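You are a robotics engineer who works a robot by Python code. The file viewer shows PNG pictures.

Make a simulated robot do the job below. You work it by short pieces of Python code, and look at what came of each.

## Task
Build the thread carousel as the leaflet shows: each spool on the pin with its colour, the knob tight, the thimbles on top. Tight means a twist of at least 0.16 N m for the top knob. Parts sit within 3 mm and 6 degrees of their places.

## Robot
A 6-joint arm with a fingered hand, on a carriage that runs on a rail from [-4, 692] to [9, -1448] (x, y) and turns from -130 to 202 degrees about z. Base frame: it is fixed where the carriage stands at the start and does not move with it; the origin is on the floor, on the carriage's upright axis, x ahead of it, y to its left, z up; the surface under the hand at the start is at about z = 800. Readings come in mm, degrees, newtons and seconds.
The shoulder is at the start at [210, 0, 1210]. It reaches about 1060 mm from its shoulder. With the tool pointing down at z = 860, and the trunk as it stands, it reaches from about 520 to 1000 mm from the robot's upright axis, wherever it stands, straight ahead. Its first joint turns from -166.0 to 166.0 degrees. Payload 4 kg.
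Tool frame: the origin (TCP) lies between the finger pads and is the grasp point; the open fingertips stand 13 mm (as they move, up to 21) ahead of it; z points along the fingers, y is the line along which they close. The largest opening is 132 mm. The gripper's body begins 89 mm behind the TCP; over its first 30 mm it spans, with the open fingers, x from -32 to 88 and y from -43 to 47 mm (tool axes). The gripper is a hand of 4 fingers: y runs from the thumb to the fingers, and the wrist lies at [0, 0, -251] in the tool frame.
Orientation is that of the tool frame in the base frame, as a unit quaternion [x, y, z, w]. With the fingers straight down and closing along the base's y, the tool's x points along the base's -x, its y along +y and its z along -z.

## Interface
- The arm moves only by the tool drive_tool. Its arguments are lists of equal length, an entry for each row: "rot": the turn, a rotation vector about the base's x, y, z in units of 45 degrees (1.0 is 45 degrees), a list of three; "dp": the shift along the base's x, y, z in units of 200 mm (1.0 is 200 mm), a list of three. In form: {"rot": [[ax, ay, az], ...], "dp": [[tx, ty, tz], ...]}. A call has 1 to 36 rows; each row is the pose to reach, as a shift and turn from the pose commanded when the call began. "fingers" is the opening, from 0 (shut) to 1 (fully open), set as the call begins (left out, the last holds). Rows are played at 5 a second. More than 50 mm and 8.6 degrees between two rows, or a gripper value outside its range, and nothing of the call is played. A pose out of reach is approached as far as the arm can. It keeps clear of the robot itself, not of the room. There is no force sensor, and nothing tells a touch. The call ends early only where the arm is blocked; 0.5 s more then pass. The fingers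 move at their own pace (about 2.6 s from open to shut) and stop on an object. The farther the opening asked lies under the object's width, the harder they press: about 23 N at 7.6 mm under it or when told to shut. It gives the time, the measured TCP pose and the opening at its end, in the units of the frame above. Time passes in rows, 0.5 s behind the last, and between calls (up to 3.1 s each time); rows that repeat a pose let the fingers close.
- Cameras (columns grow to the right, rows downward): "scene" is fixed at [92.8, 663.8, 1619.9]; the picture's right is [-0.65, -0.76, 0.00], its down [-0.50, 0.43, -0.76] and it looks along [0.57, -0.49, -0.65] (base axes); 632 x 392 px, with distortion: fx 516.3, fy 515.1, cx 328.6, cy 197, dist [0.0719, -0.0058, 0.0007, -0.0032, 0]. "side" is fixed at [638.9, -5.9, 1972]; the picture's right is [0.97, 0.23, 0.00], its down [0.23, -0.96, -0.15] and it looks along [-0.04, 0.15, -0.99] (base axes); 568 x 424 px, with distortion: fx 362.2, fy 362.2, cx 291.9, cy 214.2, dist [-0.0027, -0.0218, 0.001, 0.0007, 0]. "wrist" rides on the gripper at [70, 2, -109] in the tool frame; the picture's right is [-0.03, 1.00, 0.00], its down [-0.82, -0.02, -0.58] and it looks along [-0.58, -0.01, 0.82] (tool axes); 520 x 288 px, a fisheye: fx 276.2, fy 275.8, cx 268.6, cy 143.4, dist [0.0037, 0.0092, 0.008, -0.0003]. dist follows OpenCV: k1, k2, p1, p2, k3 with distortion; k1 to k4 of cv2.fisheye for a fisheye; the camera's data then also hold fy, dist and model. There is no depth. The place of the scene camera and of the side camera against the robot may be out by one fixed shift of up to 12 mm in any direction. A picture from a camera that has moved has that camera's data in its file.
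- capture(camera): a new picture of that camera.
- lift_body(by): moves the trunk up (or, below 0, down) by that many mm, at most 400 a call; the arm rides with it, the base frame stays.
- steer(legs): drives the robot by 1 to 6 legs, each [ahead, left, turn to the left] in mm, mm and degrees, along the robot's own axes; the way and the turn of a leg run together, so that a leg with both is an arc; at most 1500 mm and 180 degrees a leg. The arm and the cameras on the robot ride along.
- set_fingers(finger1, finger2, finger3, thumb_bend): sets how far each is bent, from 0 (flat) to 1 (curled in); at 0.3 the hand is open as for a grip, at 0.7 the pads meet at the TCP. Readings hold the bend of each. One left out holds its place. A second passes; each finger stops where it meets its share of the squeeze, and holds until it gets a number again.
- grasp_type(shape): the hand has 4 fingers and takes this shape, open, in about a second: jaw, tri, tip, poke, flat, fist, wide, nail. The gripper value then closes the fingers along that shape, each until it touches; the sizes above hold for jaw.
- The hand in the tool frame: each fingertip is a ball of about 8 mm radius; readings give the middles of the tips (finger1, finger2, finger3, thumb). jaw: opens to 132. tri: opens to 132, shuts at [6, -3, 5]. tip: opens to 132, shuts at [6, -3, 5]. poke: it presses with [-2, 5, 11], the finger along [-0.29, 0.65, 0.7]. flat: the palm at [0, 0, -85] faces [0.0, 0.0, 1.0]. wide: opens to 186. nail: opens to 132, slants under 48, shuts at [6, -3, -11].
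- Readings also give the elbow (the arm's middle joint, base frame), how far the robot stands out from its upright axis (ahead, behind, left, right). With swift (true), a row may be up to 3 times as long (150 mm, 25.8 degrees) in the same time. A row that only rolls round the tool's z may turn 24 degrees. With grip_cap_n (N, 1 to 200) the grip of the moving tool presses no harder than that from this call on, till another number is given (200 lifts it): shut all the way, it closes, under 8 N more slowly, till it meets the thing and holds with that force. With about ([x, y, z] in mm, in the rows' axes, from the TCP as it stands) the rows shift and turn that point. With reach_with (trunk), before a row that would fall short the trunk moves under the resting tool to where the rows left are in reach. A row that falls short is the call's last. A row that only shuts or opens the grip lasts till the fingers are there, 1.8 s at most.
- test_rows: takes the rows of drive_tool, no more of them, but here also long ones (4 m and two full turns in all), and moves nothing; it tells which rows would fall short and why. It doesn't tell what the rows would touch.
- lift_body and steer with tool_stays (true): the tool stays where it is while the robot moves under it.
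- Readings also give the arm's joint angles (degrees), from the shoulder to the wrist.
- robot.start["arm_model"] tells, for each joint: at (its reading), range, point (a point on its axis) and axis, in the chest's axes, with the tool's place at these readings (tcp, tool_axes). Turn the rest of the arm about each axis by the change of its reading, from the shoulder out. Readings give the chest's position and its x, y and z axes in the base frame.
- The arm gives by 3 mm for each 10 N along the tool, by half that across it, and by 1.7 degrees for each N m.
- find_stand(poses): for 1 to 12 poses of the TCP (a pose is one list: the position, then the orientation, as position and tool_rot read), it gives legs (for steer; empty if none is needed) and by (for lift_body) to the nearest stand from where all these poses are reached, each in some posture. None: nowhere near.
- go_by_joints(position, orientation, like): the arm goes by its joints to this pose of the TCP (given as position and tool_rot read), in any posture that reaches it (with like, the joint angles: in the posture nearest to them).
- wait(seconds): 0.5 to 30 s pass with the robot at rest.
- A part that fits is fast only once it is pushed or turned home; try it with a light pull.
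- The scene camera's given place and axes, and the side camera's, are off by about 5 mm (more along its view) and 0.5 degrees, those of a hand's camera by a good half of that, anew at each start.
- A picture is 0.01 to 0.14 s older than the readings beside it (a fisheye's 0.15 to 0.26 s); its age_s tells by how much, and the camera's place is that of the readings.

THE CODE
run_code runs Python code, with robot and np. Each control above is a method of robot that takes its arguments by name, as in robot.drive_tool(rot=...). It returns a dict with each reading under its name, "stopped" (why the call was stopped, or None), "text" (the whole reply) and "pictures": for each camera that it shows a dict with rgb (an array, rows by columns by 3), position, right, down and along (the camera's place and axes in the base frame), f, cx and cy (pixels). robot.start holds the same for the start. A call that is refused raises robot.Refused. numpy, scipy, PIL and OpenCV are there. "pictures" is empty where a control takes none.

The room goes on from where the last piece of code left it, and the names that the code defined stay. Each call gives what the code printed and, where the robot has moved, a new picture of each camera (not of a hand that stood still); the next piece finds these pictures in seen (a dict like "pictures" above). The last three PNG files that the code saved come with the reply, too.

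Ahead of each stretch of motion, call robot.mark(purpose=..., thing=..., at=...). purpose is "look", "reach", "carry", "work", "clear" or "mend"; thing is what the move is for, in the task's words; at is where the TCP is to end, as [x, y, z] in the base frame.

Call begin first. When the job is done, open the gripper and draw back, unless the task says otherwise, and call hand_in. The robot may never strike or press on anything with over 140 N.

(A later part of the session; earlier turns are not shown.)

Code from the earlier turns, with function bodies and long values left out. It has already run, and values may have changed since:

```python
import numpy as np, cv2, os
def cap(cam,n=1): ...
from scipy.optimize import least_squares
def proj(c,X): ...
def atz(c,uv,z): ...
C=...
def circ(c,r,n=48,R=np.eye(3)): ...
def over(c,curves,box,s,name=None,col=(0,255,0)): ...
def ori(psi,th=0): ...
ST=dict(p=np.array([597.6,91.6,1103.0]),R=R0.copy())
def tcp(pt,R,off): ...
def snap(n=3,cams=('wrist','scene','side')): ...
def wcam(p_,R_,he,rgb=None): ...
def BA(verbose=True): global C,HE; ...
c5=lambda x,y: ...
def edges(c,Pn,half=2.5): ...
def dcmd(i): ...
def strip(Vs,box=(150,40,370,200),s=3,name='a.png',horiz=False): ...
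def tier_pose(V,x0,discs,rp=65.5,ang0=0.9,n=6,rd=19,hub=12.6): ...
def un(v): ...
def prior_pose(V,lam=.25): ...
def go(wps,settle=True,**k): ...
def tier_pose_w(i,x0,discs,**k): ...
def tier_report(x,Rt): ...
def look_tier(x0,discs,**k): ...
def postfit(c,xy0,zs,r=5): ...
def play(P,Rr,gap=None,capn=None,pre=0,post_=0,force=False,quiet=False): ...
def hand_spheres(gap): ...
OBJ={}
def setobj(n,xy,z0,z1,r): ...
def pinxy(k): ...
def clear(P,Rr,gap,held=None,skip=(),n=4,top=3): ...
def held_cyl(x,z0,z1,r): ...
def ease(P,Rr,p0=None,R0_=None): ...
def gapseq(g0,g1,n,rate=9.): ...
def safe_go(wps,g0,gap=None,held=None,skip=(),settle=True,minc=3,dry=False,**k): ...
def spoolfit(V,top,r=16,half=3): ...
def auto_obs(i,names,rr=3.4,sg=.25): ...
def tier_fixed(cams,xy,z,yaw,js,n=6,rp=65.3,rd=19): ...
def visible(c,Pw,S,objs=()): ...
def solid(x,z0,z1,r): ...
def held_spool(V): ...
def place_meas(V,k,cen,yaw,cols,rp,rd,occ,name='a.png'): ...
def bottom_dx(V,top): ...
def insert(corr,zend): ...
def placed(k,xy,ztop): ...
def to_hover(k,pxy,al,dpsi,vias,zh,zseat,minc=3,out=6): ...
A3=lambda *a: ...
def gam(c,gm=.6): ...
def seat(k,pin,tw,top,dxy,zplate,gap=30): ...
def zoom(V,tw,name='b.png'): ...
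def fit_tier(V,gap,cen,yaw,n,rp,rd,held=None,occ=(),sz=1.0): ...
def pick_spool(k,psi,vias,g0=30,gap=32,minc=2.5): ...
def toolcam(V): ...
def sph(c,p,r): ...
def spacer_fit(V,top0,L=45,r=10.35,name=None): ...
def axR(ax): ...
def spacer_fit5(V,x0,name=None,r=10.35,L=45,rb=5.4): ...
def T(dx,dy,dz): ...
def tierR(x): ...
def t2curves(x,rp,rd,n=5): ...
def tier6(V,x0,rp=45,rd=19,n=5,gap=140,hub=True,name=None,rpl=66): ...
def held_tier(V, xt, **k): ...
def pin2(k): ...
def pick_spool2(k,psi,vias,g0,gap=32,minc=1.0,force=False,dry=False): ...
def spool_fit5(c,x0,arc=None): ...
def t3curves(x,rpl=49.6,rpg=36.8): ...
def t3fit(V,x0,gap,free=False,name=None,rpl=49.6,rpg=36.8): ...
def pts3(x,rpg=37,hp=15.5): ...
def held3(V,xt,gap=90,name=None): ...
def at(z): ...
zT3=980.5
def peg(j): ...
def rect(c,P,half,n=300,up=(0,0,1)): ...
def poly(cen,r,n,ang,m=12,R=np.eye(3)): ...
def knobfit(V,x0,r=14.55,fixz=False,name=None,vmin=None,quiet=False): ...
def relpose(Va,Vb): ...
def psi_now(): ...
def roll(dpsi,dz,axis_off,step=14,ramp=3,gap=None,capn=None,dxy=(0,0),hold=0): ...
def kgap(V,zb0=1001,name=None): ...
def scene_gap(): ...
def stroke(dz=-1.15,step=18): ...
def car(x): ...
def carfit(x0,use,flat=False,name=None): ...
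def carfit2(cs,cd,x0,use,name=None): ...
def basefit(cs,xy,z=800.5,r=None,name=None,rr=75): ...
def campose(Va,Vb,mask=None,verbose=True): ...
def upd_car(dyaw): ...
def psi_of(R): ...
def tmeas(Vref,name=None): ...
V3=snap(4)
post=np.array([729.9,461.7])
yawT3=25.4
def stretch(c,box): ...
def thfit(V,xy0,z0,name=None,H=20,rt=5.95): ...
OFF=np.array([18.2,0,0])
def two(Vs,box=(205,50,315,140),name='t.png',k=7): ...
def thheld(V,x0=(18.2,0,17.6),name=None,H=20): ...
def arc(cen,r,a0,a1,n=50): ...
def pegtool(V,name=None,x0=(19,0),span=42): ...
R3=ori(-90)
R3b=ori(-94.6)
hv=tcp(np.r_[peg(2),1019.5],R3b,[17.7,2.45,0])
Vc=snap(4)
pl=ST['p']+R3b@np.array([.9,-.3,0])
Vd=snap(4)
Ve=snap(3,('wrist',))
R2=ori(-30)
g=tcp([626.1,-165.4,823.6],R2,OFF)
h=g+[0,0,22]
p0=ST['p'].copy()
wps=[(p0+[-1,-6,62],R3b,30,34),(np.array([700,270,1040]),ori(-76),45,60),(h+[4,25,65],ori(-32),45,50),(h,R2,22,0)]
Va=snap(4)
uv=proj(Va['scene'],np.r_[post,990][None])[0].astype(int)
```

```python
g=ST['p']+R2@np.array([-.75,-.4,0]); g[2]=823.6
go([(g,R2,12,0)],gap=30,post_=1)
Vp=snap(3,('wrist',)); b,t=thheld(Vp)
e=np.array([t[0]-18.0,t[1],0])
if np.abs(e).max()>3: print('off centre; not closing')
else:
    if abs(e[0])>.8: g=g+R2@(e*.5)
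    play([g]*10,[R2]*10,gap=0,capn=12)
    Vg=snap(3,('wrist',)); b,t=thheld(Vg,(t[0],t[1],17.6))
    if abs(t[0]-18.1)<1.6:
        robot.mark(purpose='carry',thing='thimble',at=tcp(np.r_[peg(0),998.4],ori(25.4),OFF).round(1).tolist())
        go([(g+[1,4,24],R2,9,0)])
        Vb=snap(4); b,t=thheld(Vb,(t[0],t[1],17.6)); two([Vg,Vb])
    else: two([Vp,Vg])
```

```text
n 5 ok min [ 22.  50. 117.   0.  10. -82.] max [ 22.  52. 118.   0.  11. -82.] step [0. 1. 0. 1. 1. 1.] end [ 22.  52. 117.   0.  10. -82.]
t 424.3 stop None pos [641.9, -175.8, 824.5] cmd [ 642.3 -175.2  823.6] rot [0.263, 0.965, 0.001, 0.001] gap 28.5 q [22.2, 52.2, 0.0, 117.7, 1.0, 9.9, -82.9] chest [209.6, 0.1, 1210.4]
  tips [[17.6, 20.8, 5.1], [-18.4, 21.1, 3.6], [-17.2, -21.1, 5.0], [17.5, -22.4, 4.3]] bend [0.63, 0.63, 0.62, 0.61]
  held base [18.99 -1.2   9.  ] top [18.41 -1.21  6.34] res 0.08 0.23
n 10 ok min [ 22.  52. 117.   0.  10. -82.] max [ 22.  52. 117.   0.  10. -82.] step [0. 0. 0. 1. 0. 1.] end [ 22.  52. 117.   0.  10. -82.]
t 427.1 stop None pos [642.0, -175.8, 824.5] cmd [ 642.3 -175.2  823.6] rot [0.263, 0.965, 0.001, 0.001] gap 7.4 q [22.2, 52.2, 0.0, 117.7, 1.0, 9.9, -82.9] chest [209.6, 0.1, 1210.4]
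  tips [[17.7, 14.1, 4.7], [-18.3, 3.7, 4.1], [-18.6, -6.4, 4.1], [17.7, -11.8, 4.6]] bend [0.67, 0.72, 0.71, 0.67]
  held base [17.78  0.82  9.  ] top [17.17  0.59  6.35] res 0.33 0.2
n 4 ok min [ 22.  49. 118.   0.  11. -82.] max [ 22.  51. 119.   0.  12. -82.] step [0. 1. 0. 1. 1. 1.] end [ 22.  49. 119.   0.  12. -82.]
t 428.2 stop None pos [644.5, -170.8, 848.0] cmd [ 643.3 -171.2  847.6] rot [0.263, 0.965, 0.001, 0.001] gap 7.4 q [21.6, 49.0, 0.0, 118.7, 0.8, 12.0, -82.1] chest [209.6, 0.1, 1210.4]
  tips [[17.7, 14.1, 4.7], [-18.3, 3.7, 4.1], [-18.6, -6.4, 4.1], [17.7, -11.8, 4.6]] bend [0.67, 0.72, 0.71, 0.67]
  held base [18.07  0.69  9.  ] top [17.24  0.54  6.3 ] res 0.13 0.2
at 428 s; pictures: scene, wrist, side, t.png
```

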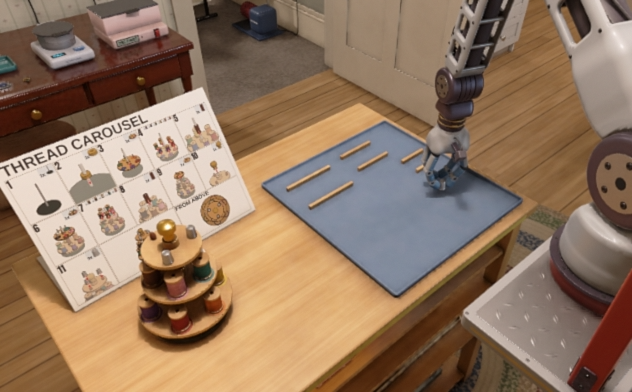

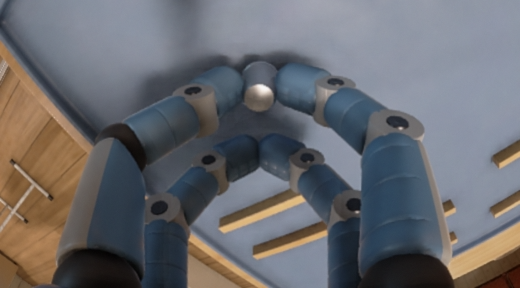

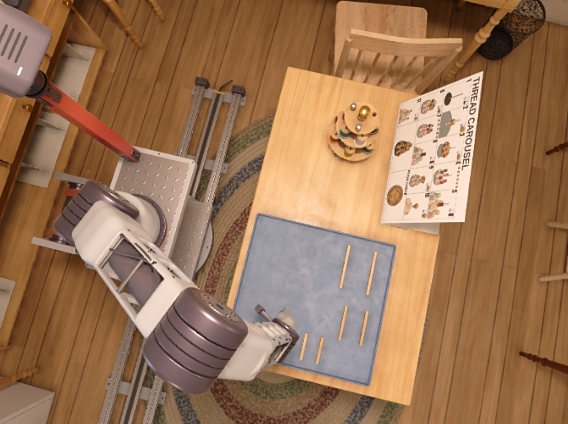

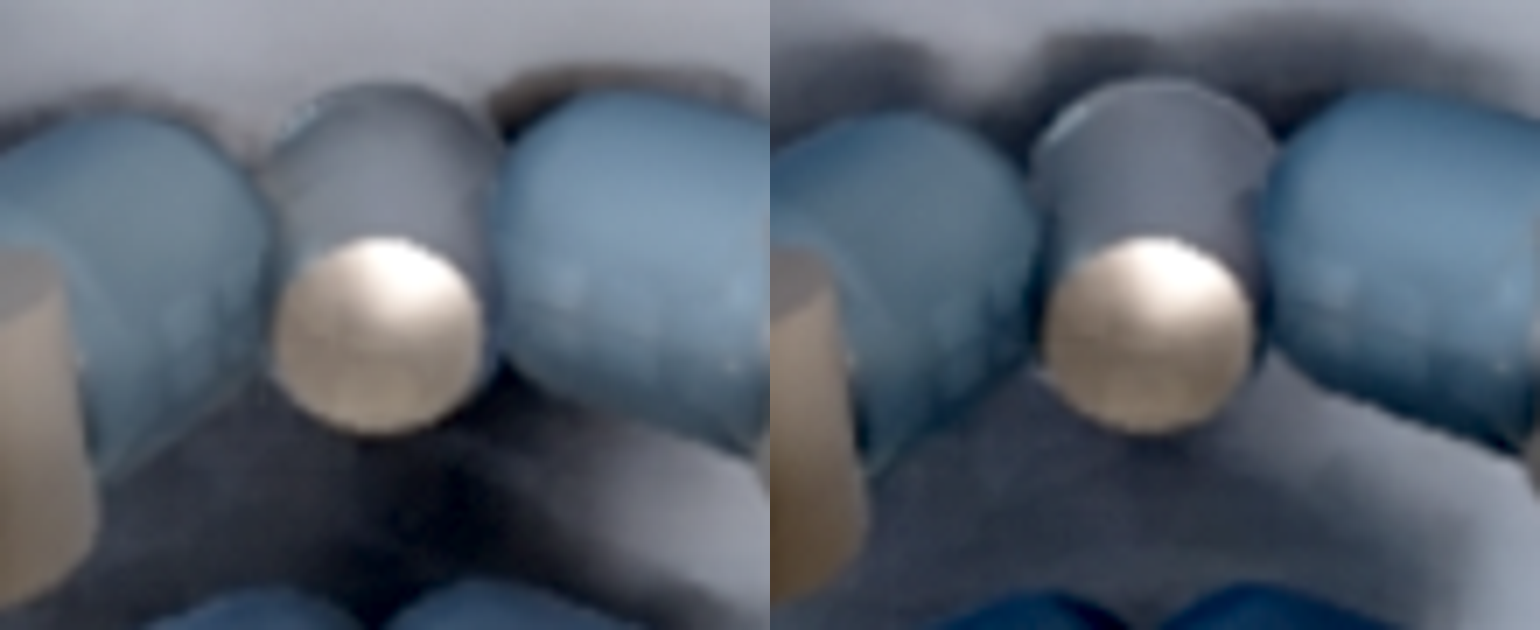

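```python
TH2=OBJ.pop('th2'); R2b=ori(22)
print('leaflet foot',atz(C['side'],np.array([[955/2.5,555/2.5],[1000/2.5,258/2.5]]),800.5).round(0))
hv=tcp(np.r_[peg(0),1019.5],R2b,[17.7,.6,0]); print(hv)
wps=[(np.array([655,-125,920.]),ori(-26),32,55),(np.array([776,350,1046.]),ori(14),44,70),(hv+[0,-8,20],R2b,30,16),(hv,R2b,12,0)]
safe_go(wps,12,held=held_cyl(17.7,-2.4,17.6,9),post_=2)
Vc=snap(4); b,t=thheld(Vc,(17.7,.6,17.6),name='u.png'); p,k,q=pegtool(Vc,'t.png',(17.7,.6))
```

```text
leaflet foot [[887. 211. 800.]
 [866. 629. 800.]]
[ 780.23  483.77 1019.5 ]
clear [(4.3, 'knob', 19.0), (6.4, 'peg0', 23.0), (16.8, 'T3hub', 23.0)]
n 25 ok min [-40.  36.  54.   0.  13. -81.] max [ 21.  60. 121.   0.  66. -71.] step [5. 3. 7. 1. 4. 2.] end [-40.  60.  54.   0.  66. -72.]
t 433.3 stop None pos [780.5, 484.1, 1019.5] cmd [ 780.2  483.8 1019.5] rot [-0.191, 0.982, 0.0, 0.002] gap 7.4 q [-40.3, 60.0, 0.0, 54.2, 0.0, 65.7, -71.6] chest [209.6, 0.1, 1210.4]
  tips [[17.7, 14.1, 4.7], [-18.3, 3.7, 4.1], [-18.6, -6.4, 4.1], [17.7, -11.8, 4.6]] bend [0.67, 0.72, 0.71, 0.67]
  held base [17.85  0.65  9.  ] top [16.87  0.54  6.18] res 0.15 0.1
  peg foot [17.82  0.52] knob [54.42 -1.37] plate [55.15 -1.73] expected axis [54.93 -1.61] r 36.65
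at 433 s; pictures: scene, wrist, side, u.png, t.png
```

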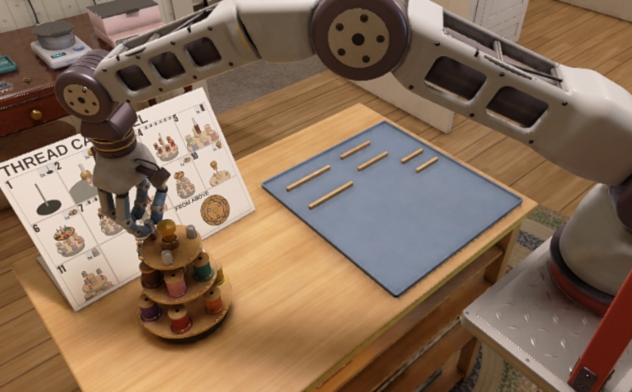

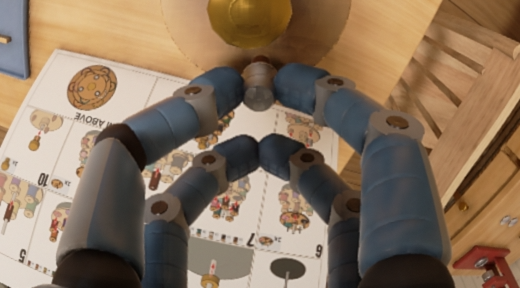

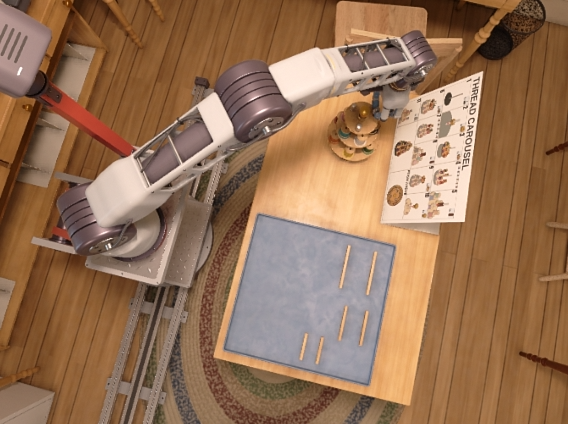

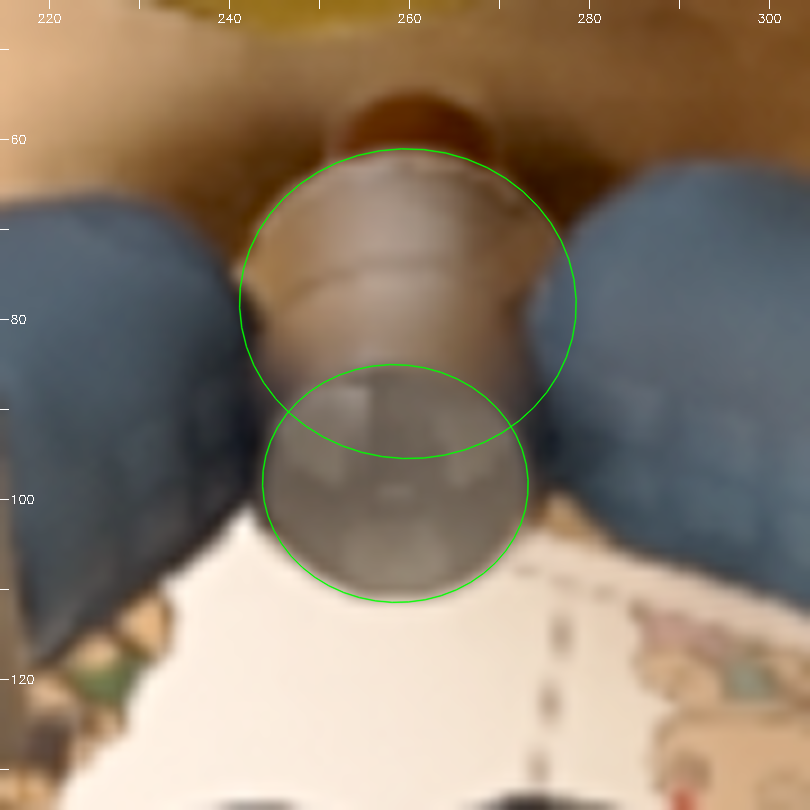

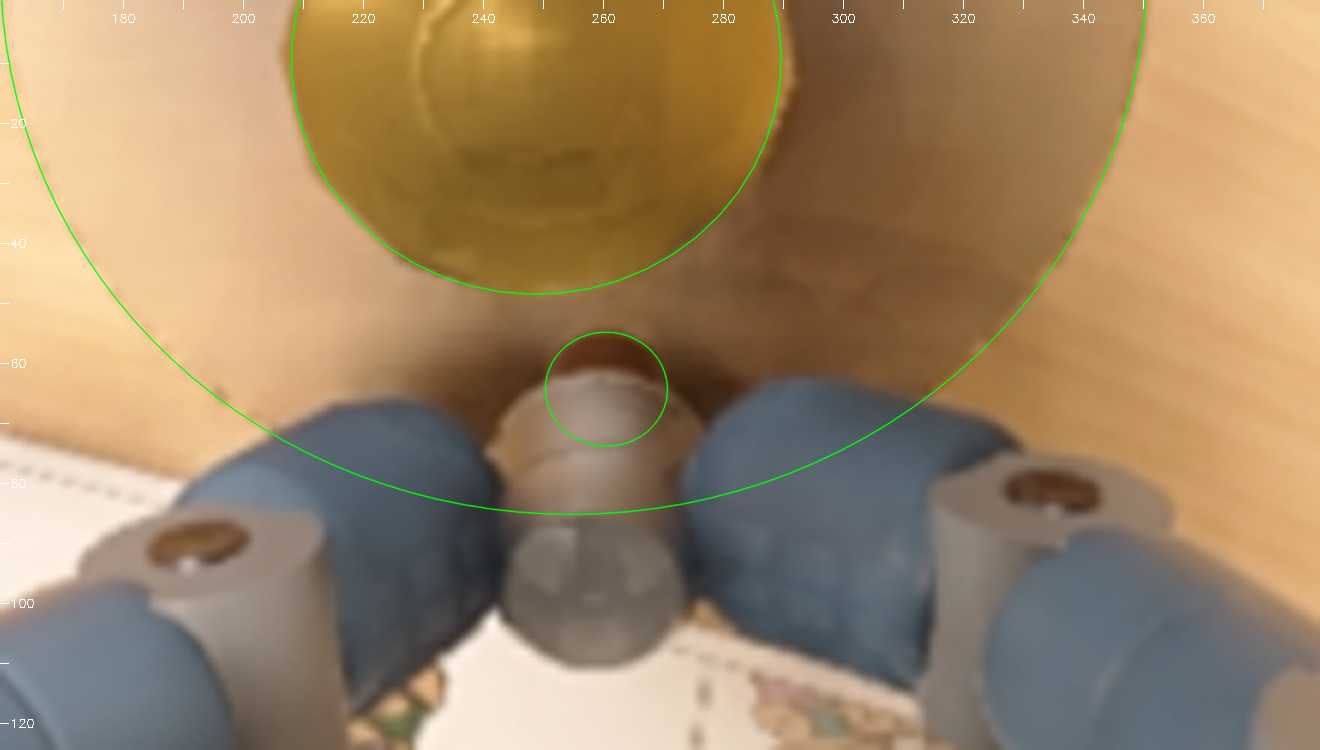

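```python
pl=ST['p'].copy(); pl[2]=998.5
go([(pl+[0,0,15],R2b,8,3),(pl,R2b,6,0)],post_=1)
Vd=snap(4); b2,t2=thheld(Vd,(17.3,.6,17.6)); two([Vc,Vd],(195,30,325,140),k=6)
```

```text
n 6 ok min [-40.  60.  54.   0.  64. -72.] max [-40.  61.  54.   0.  66. -72.] step [0. 0. 0. 0. 0. 0.] end [-40.  61.  54.   0.  64. -72.]
t 434.6 stop None pos [779.0, 484.9, 997.8] cmd [780.2 483.8 998.5] rot [-0.191, 0.982, 0.0, 0.002] gap 7.2 q [-40.4, 61.3, 0.0, 54.7, 0.0, 63.8, -71.6] chest [209.6, 0.1, 1210.4]
  tips [[17.7, 14.1, 4.7], [-18.3, 3.7, 4.1], [-18.6, -6.4, 4.1], [17.7, -11.8, 4.6]] bend [0.66, 0.72, 0.71, 0.67]
  held base [15.81  1.    9.  ] top [16.64  0.8   6.19] res 0.43 0.22
at 435 s; pictures: scene, wrist, side, t.png
```

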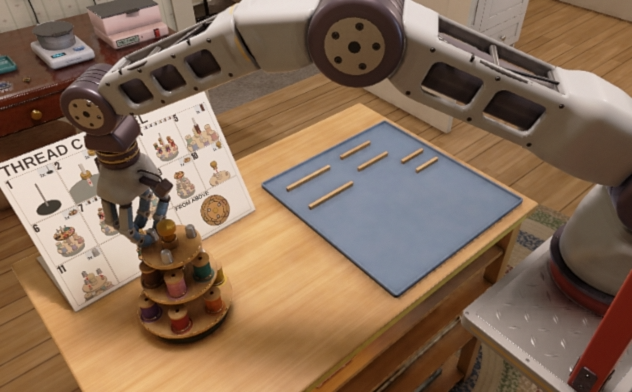

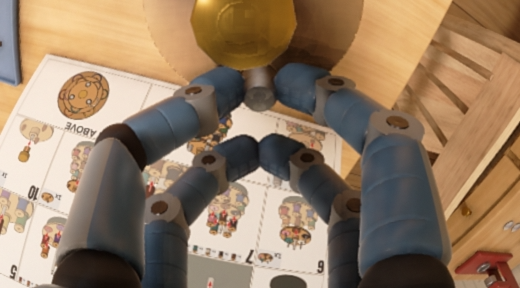

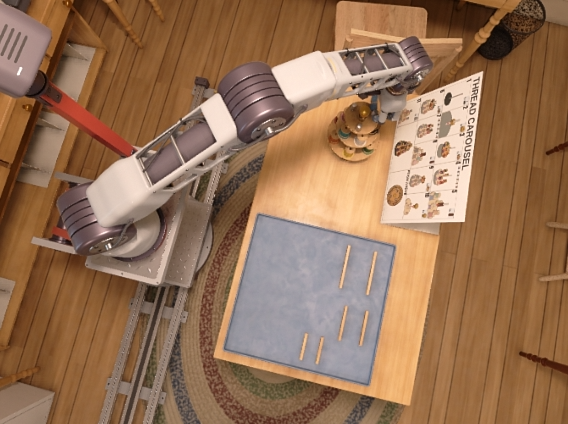

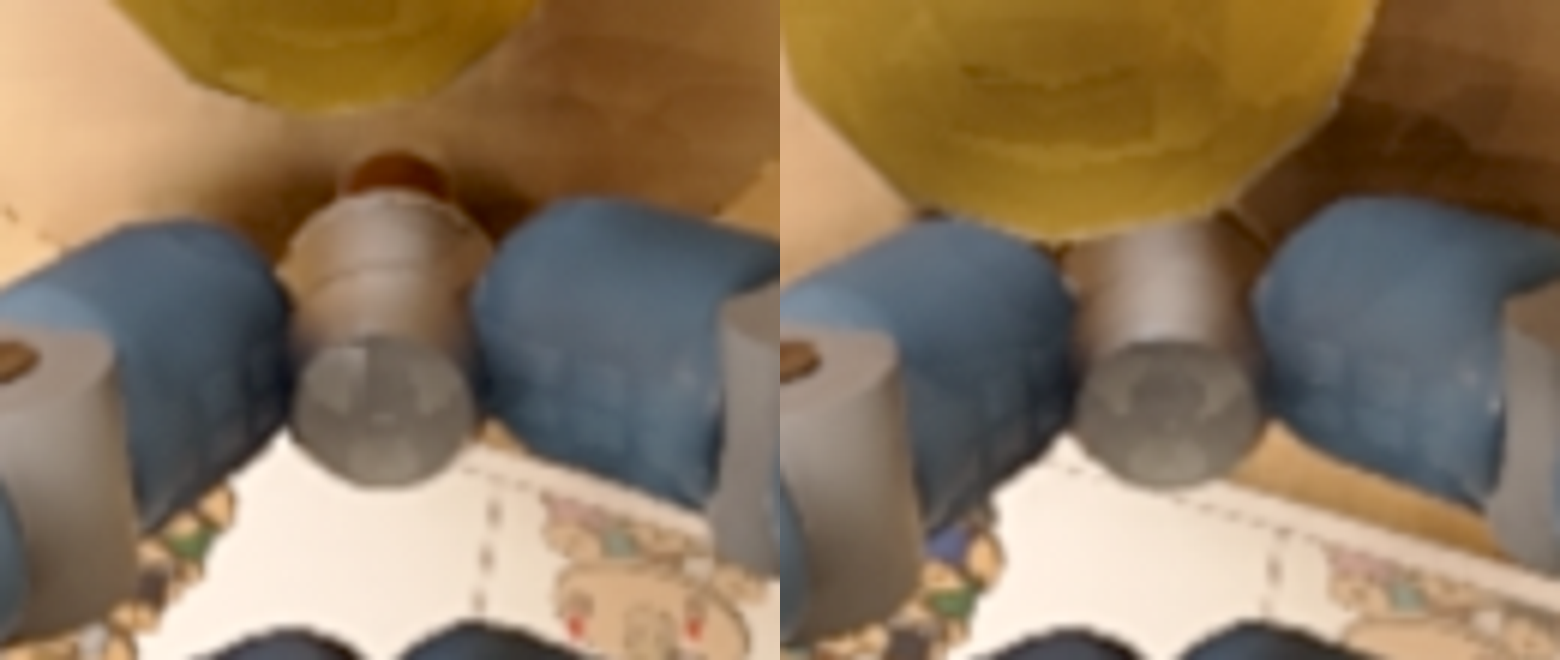

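```python
end=np.array([632.,422.,1135.])
robot.mark(purpose='clear',thing='thimble',at=end.tolist())
play([ST['p']]*2,[R2b]*2,gap=70,capn=200,quiet=True)
Ve=snap(3,('wrist',)); thheld(Ve,(17.3,.6,17.6))
setobj('tC',peg(0),zT3,zT3+21,9)
p0=ST['p'].copy()
safe_go([(p0+[2,1,108],R2b,30,45),(end,R2b,40,0)],70,gap=110,post_=1,minc=2.5)
Vf=snap(5)
cw=wcam(*Vf['cmd'],HE,Vf['wrist']['rgb']); uv=proj(cw,np.r_[post,930][None])[0].astype(int)
over(gam(cw,.8),[],(uv[0]-75,uv[1]-75,uv[0]+75,uv[1]+70),7,'w.png')
sc=dict(C['scene'],rgb=cap('scene',5)['rgb']); over(gam(sc,.75),[],(115,205,255,350),7,'s.png')
sd=dict(C['side'],rgb=cap('side',5)['rgb']); over(gam(sd,.8),[],(315,90,400,175),11,'d.png')
```

```text
t 436.8 stop None pos [779.2, 484.7, 997.9] cmd [780.2 483.8 998.5] rot [-0.191, 0.982, 0.0, 0.002] gap 69.5 q [-40.4, 61.3, 0.0, 54.7, 0.0, 63.8, -71.6] chest [209.6, 0.1, 1210.4]
  tips [[17.5, 43.2, 5.0], [-18.6, 41.6, 4.7], [-18.1, -42.4, 5.3], [19.3, -42.4, 5.2]] bend [0.49, 0.49, 0.49, 0.49]
  held base [15.7   0.73  9.  ] top [17.26  0.61  6.2 ] res 0.2 0.16
clear [(4.6, 'T3', 0.0), (23.9, 'tC', 0.0), (27.2, 'peg0', 0.0)]
n 12 ok min [-45.  32.  51.   0.  58. -72.] max [-40.  61.  90.   0.  72. -67.] step [ 1.  6. 11.  0.  4.  1.] end [-45.  32.  90.   0.  58. -67.]
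t 439.3 stop None pos [633.0, 423.5, 1135.5] cmd [ 632.  422. 1135.] rot [-0.191, 0.982, 0.001, 0.003] gap 109.5 q [-45.1, 31.5, 0.0, 90.2, -0.1, 58.0, -66.8] chest [209.6, 0.1, 1210.4]
  tips [[18.4, 62.3, 5.9], [-17.7, 63.2, 4.3], [-17.4, -62.6, 5.0], [18.3, -62.9, 4.8]] bend [0.37, 0.37, 0.37, 0.37]
at 439 s; pictures: scene, wrist, side, w.png, s.png, d.png
```

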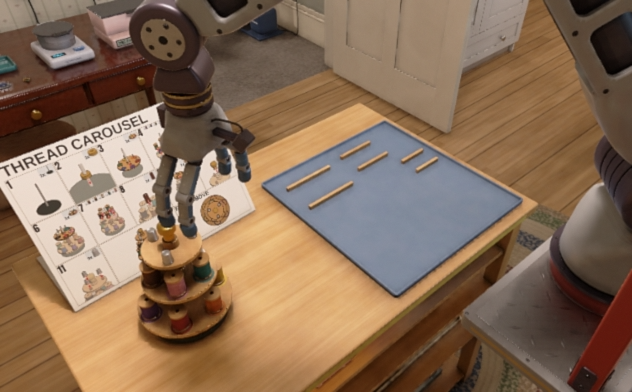

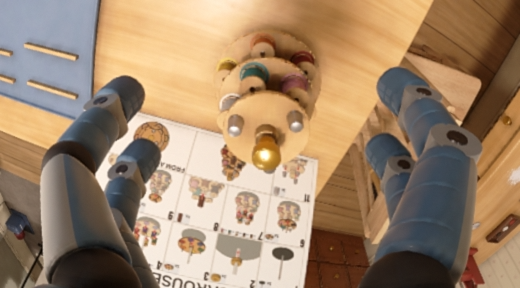

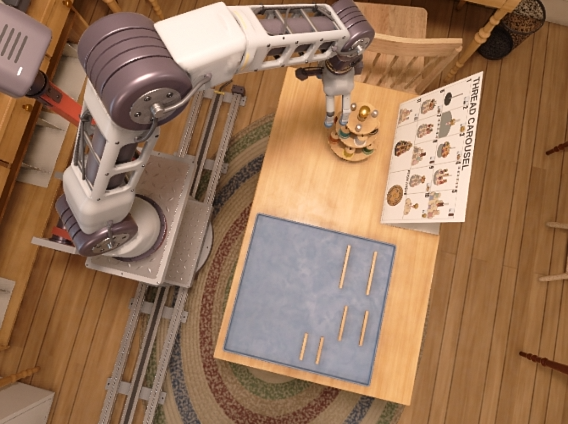

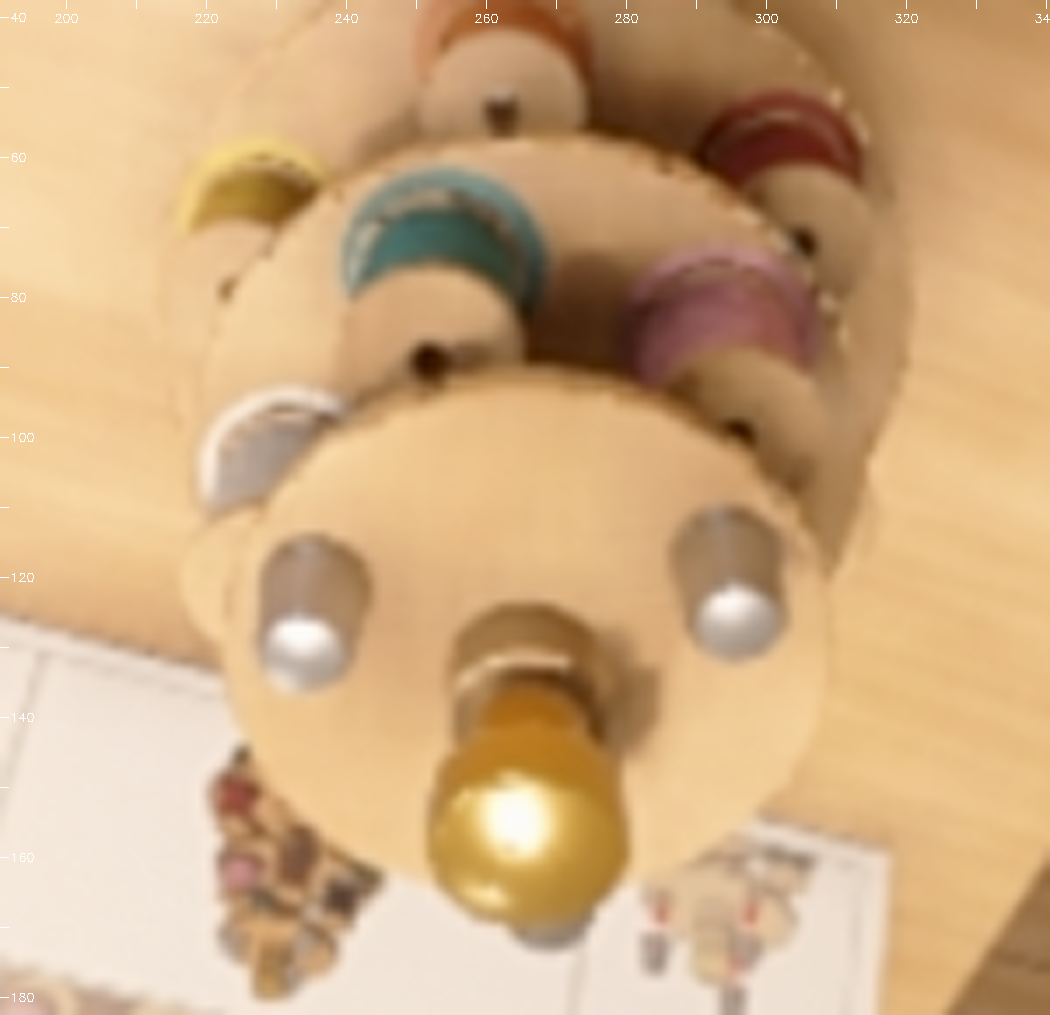

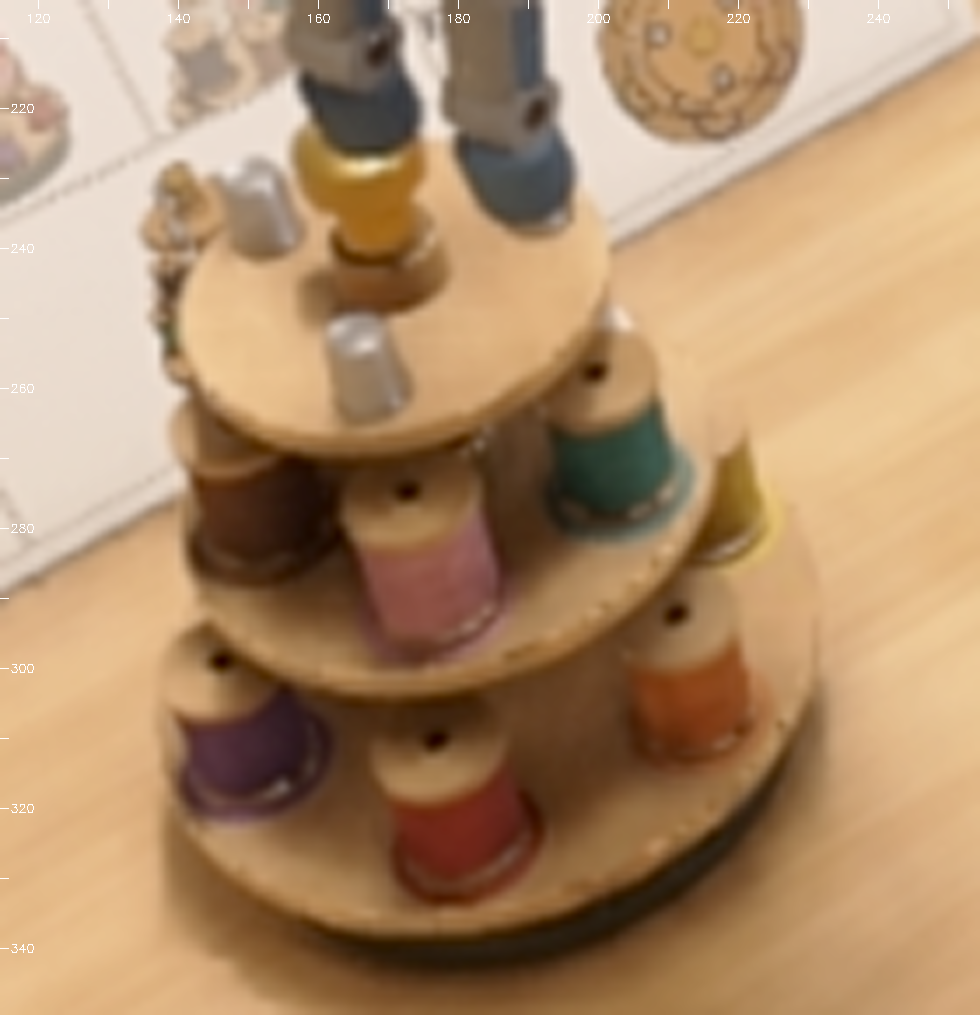

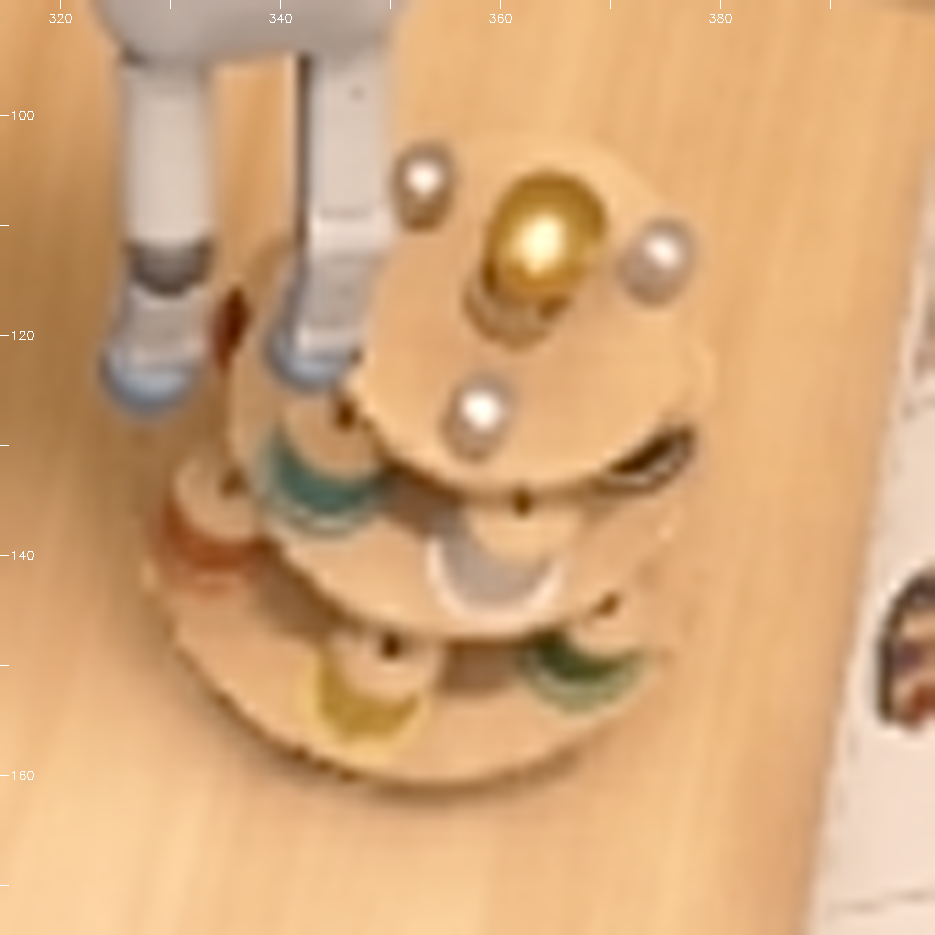

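```python
x,_=t3fit(Vf,[*post,zT3,0,0,yawT3],110,rpl=50,rpg=37.3) if False else (None,None)
def cf(c,cen,r,a=None):
    p=np.array(cen[:2],float)
    for h in(3,2,1.5):
        cu=lambda u:(circ(np.r_[u,cen[2]],r,60) if a is None else arc([*u,cen[2]],r,*a))
        tg,N,ok=edges(c,cu(p),h); p=least_squares(lambda u:((proj(c,cu(u))-tg)*N).sum(1)[ok],p,loss='cauchy',f_scale=.3).x
    return p
ax=cf(cw,[*post,zT3],50,(-50,95)); print('plate',ax.round(1),(ax-post).round(1))
for j in(1,2):
    p=cf(cw,[*peg(j),zT3+20],6.2); print('thimble',j,'off peg',(p-peg(j)).round(1))
print('thimble 0 (from release picture): r',np.linalg.norm(np.array([17.26,.61])-pegtool(Ve,None,(17.3,.6))[2]).round(1))
cur=[circ(np.r_[post,zT3],50)]+[circ(np.r_[peg(j),z],r) for j in range(3) for z,r in((zT3,9),(zT3+20,6.2))]
cur+=[circ(np.r_[OBJ[n][0],OBJ[n][2]],15.2) for n in('teal','pink','white','orange','red','yellow')]
over(gam(cw,.8),cur,(uv[0]-70,uv[1]-80,uv[0]+70,uv[1]+70),7,'w.png')
# blue spool: last seen after the mishap from the far side
cb=wcam(*V3['cmd'],HE,V3['wrist']['rgb']); print({n:proj(cb,np.r_[OBJ[n][0],OBJ[n][1]+15][None])[0].round() for n in('blue','black','green','brown')})
over(gam(cb,.55),[circ(np.r_[OBJ[n][0],z],15.2) for n in('blue',) for z in OBJ[n][1:3]],(160,0,360,70),7,'b.png')
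print({k:v for k,v in ST['r'].items() if k in('position','finger_gap')})
```

```text
plate [727.8 461.9] [-2.1  0.2]
thimble 1 off peg [-1.9 -0.8]
thimble 2 off peg [-2.4 -0.7]
  peg foot [18.47 -1.19] knob [53.7  -1.65] plate [54.85 -2.08] expected axis [54.93 -1.61] r 35.23
thimble 0 (from release picture): r 37.7
{'blue': array([256., -24.]), 'black': array([281.,   7.]), 'green': array([319.,   5.]), 'brown': array([213.,  30.])}
{'position': [633.0, 423.5, 1135.5], 'finger_gap': 109.5}
at 439 s; pictures: w.png, b.png
```

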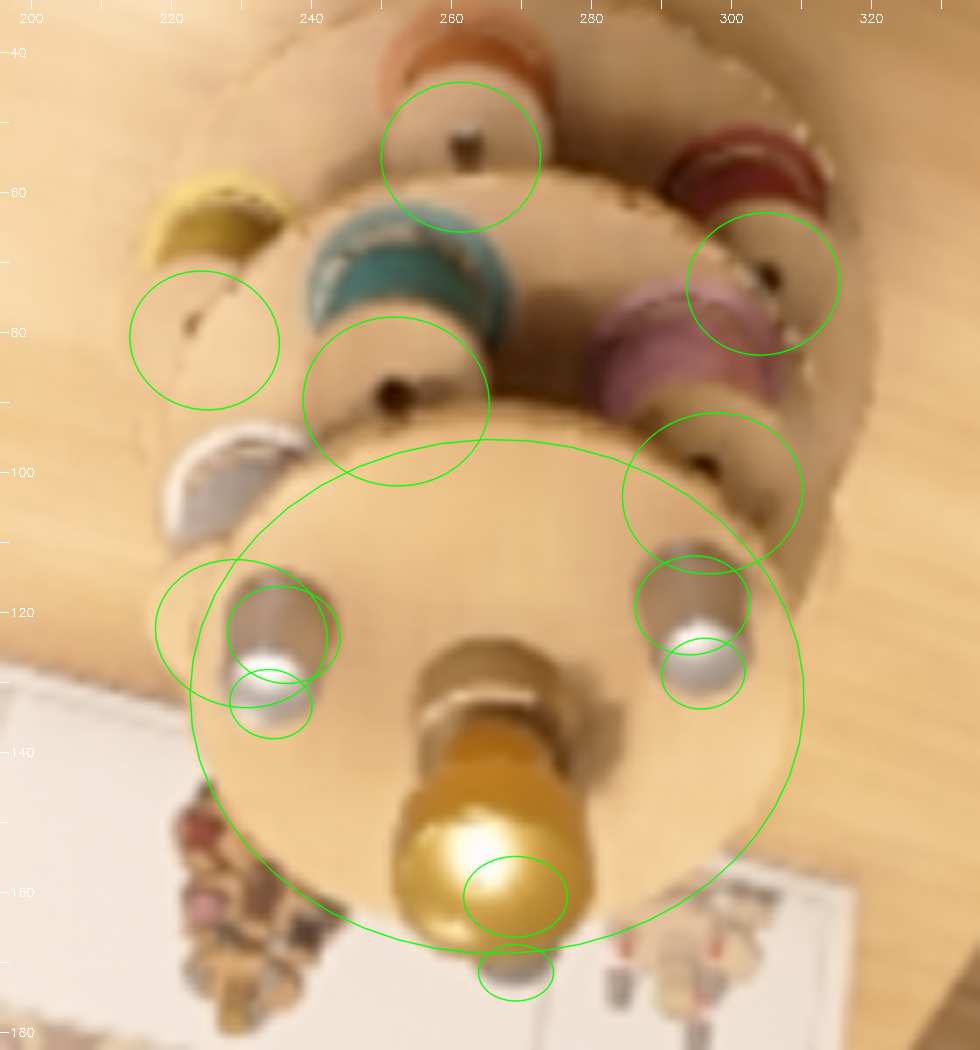

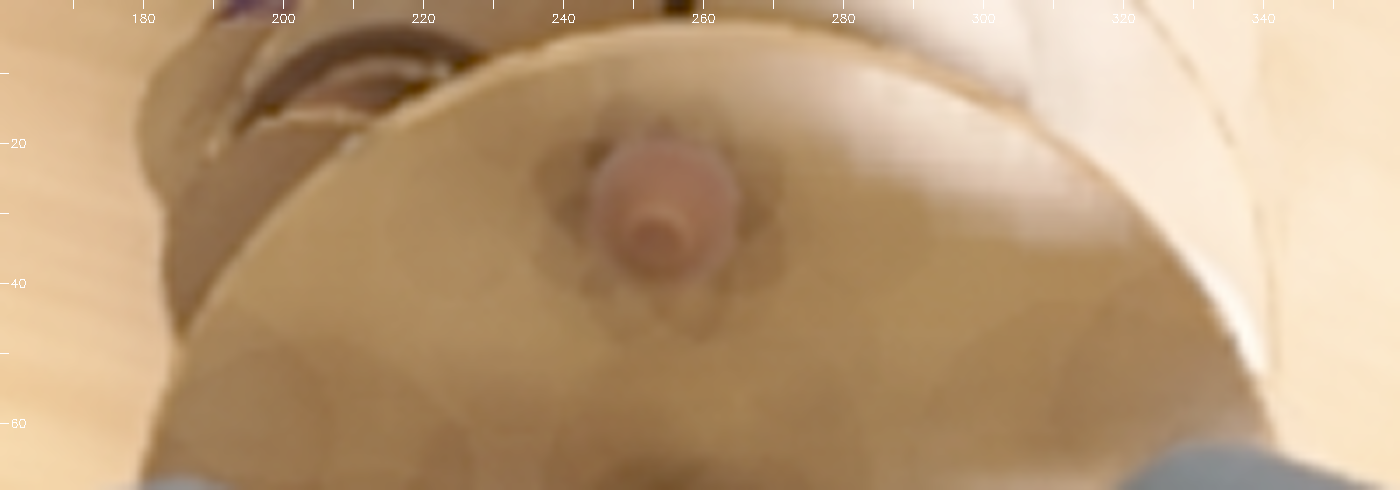

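Request:
hand_in()

```text
Handed in.
```

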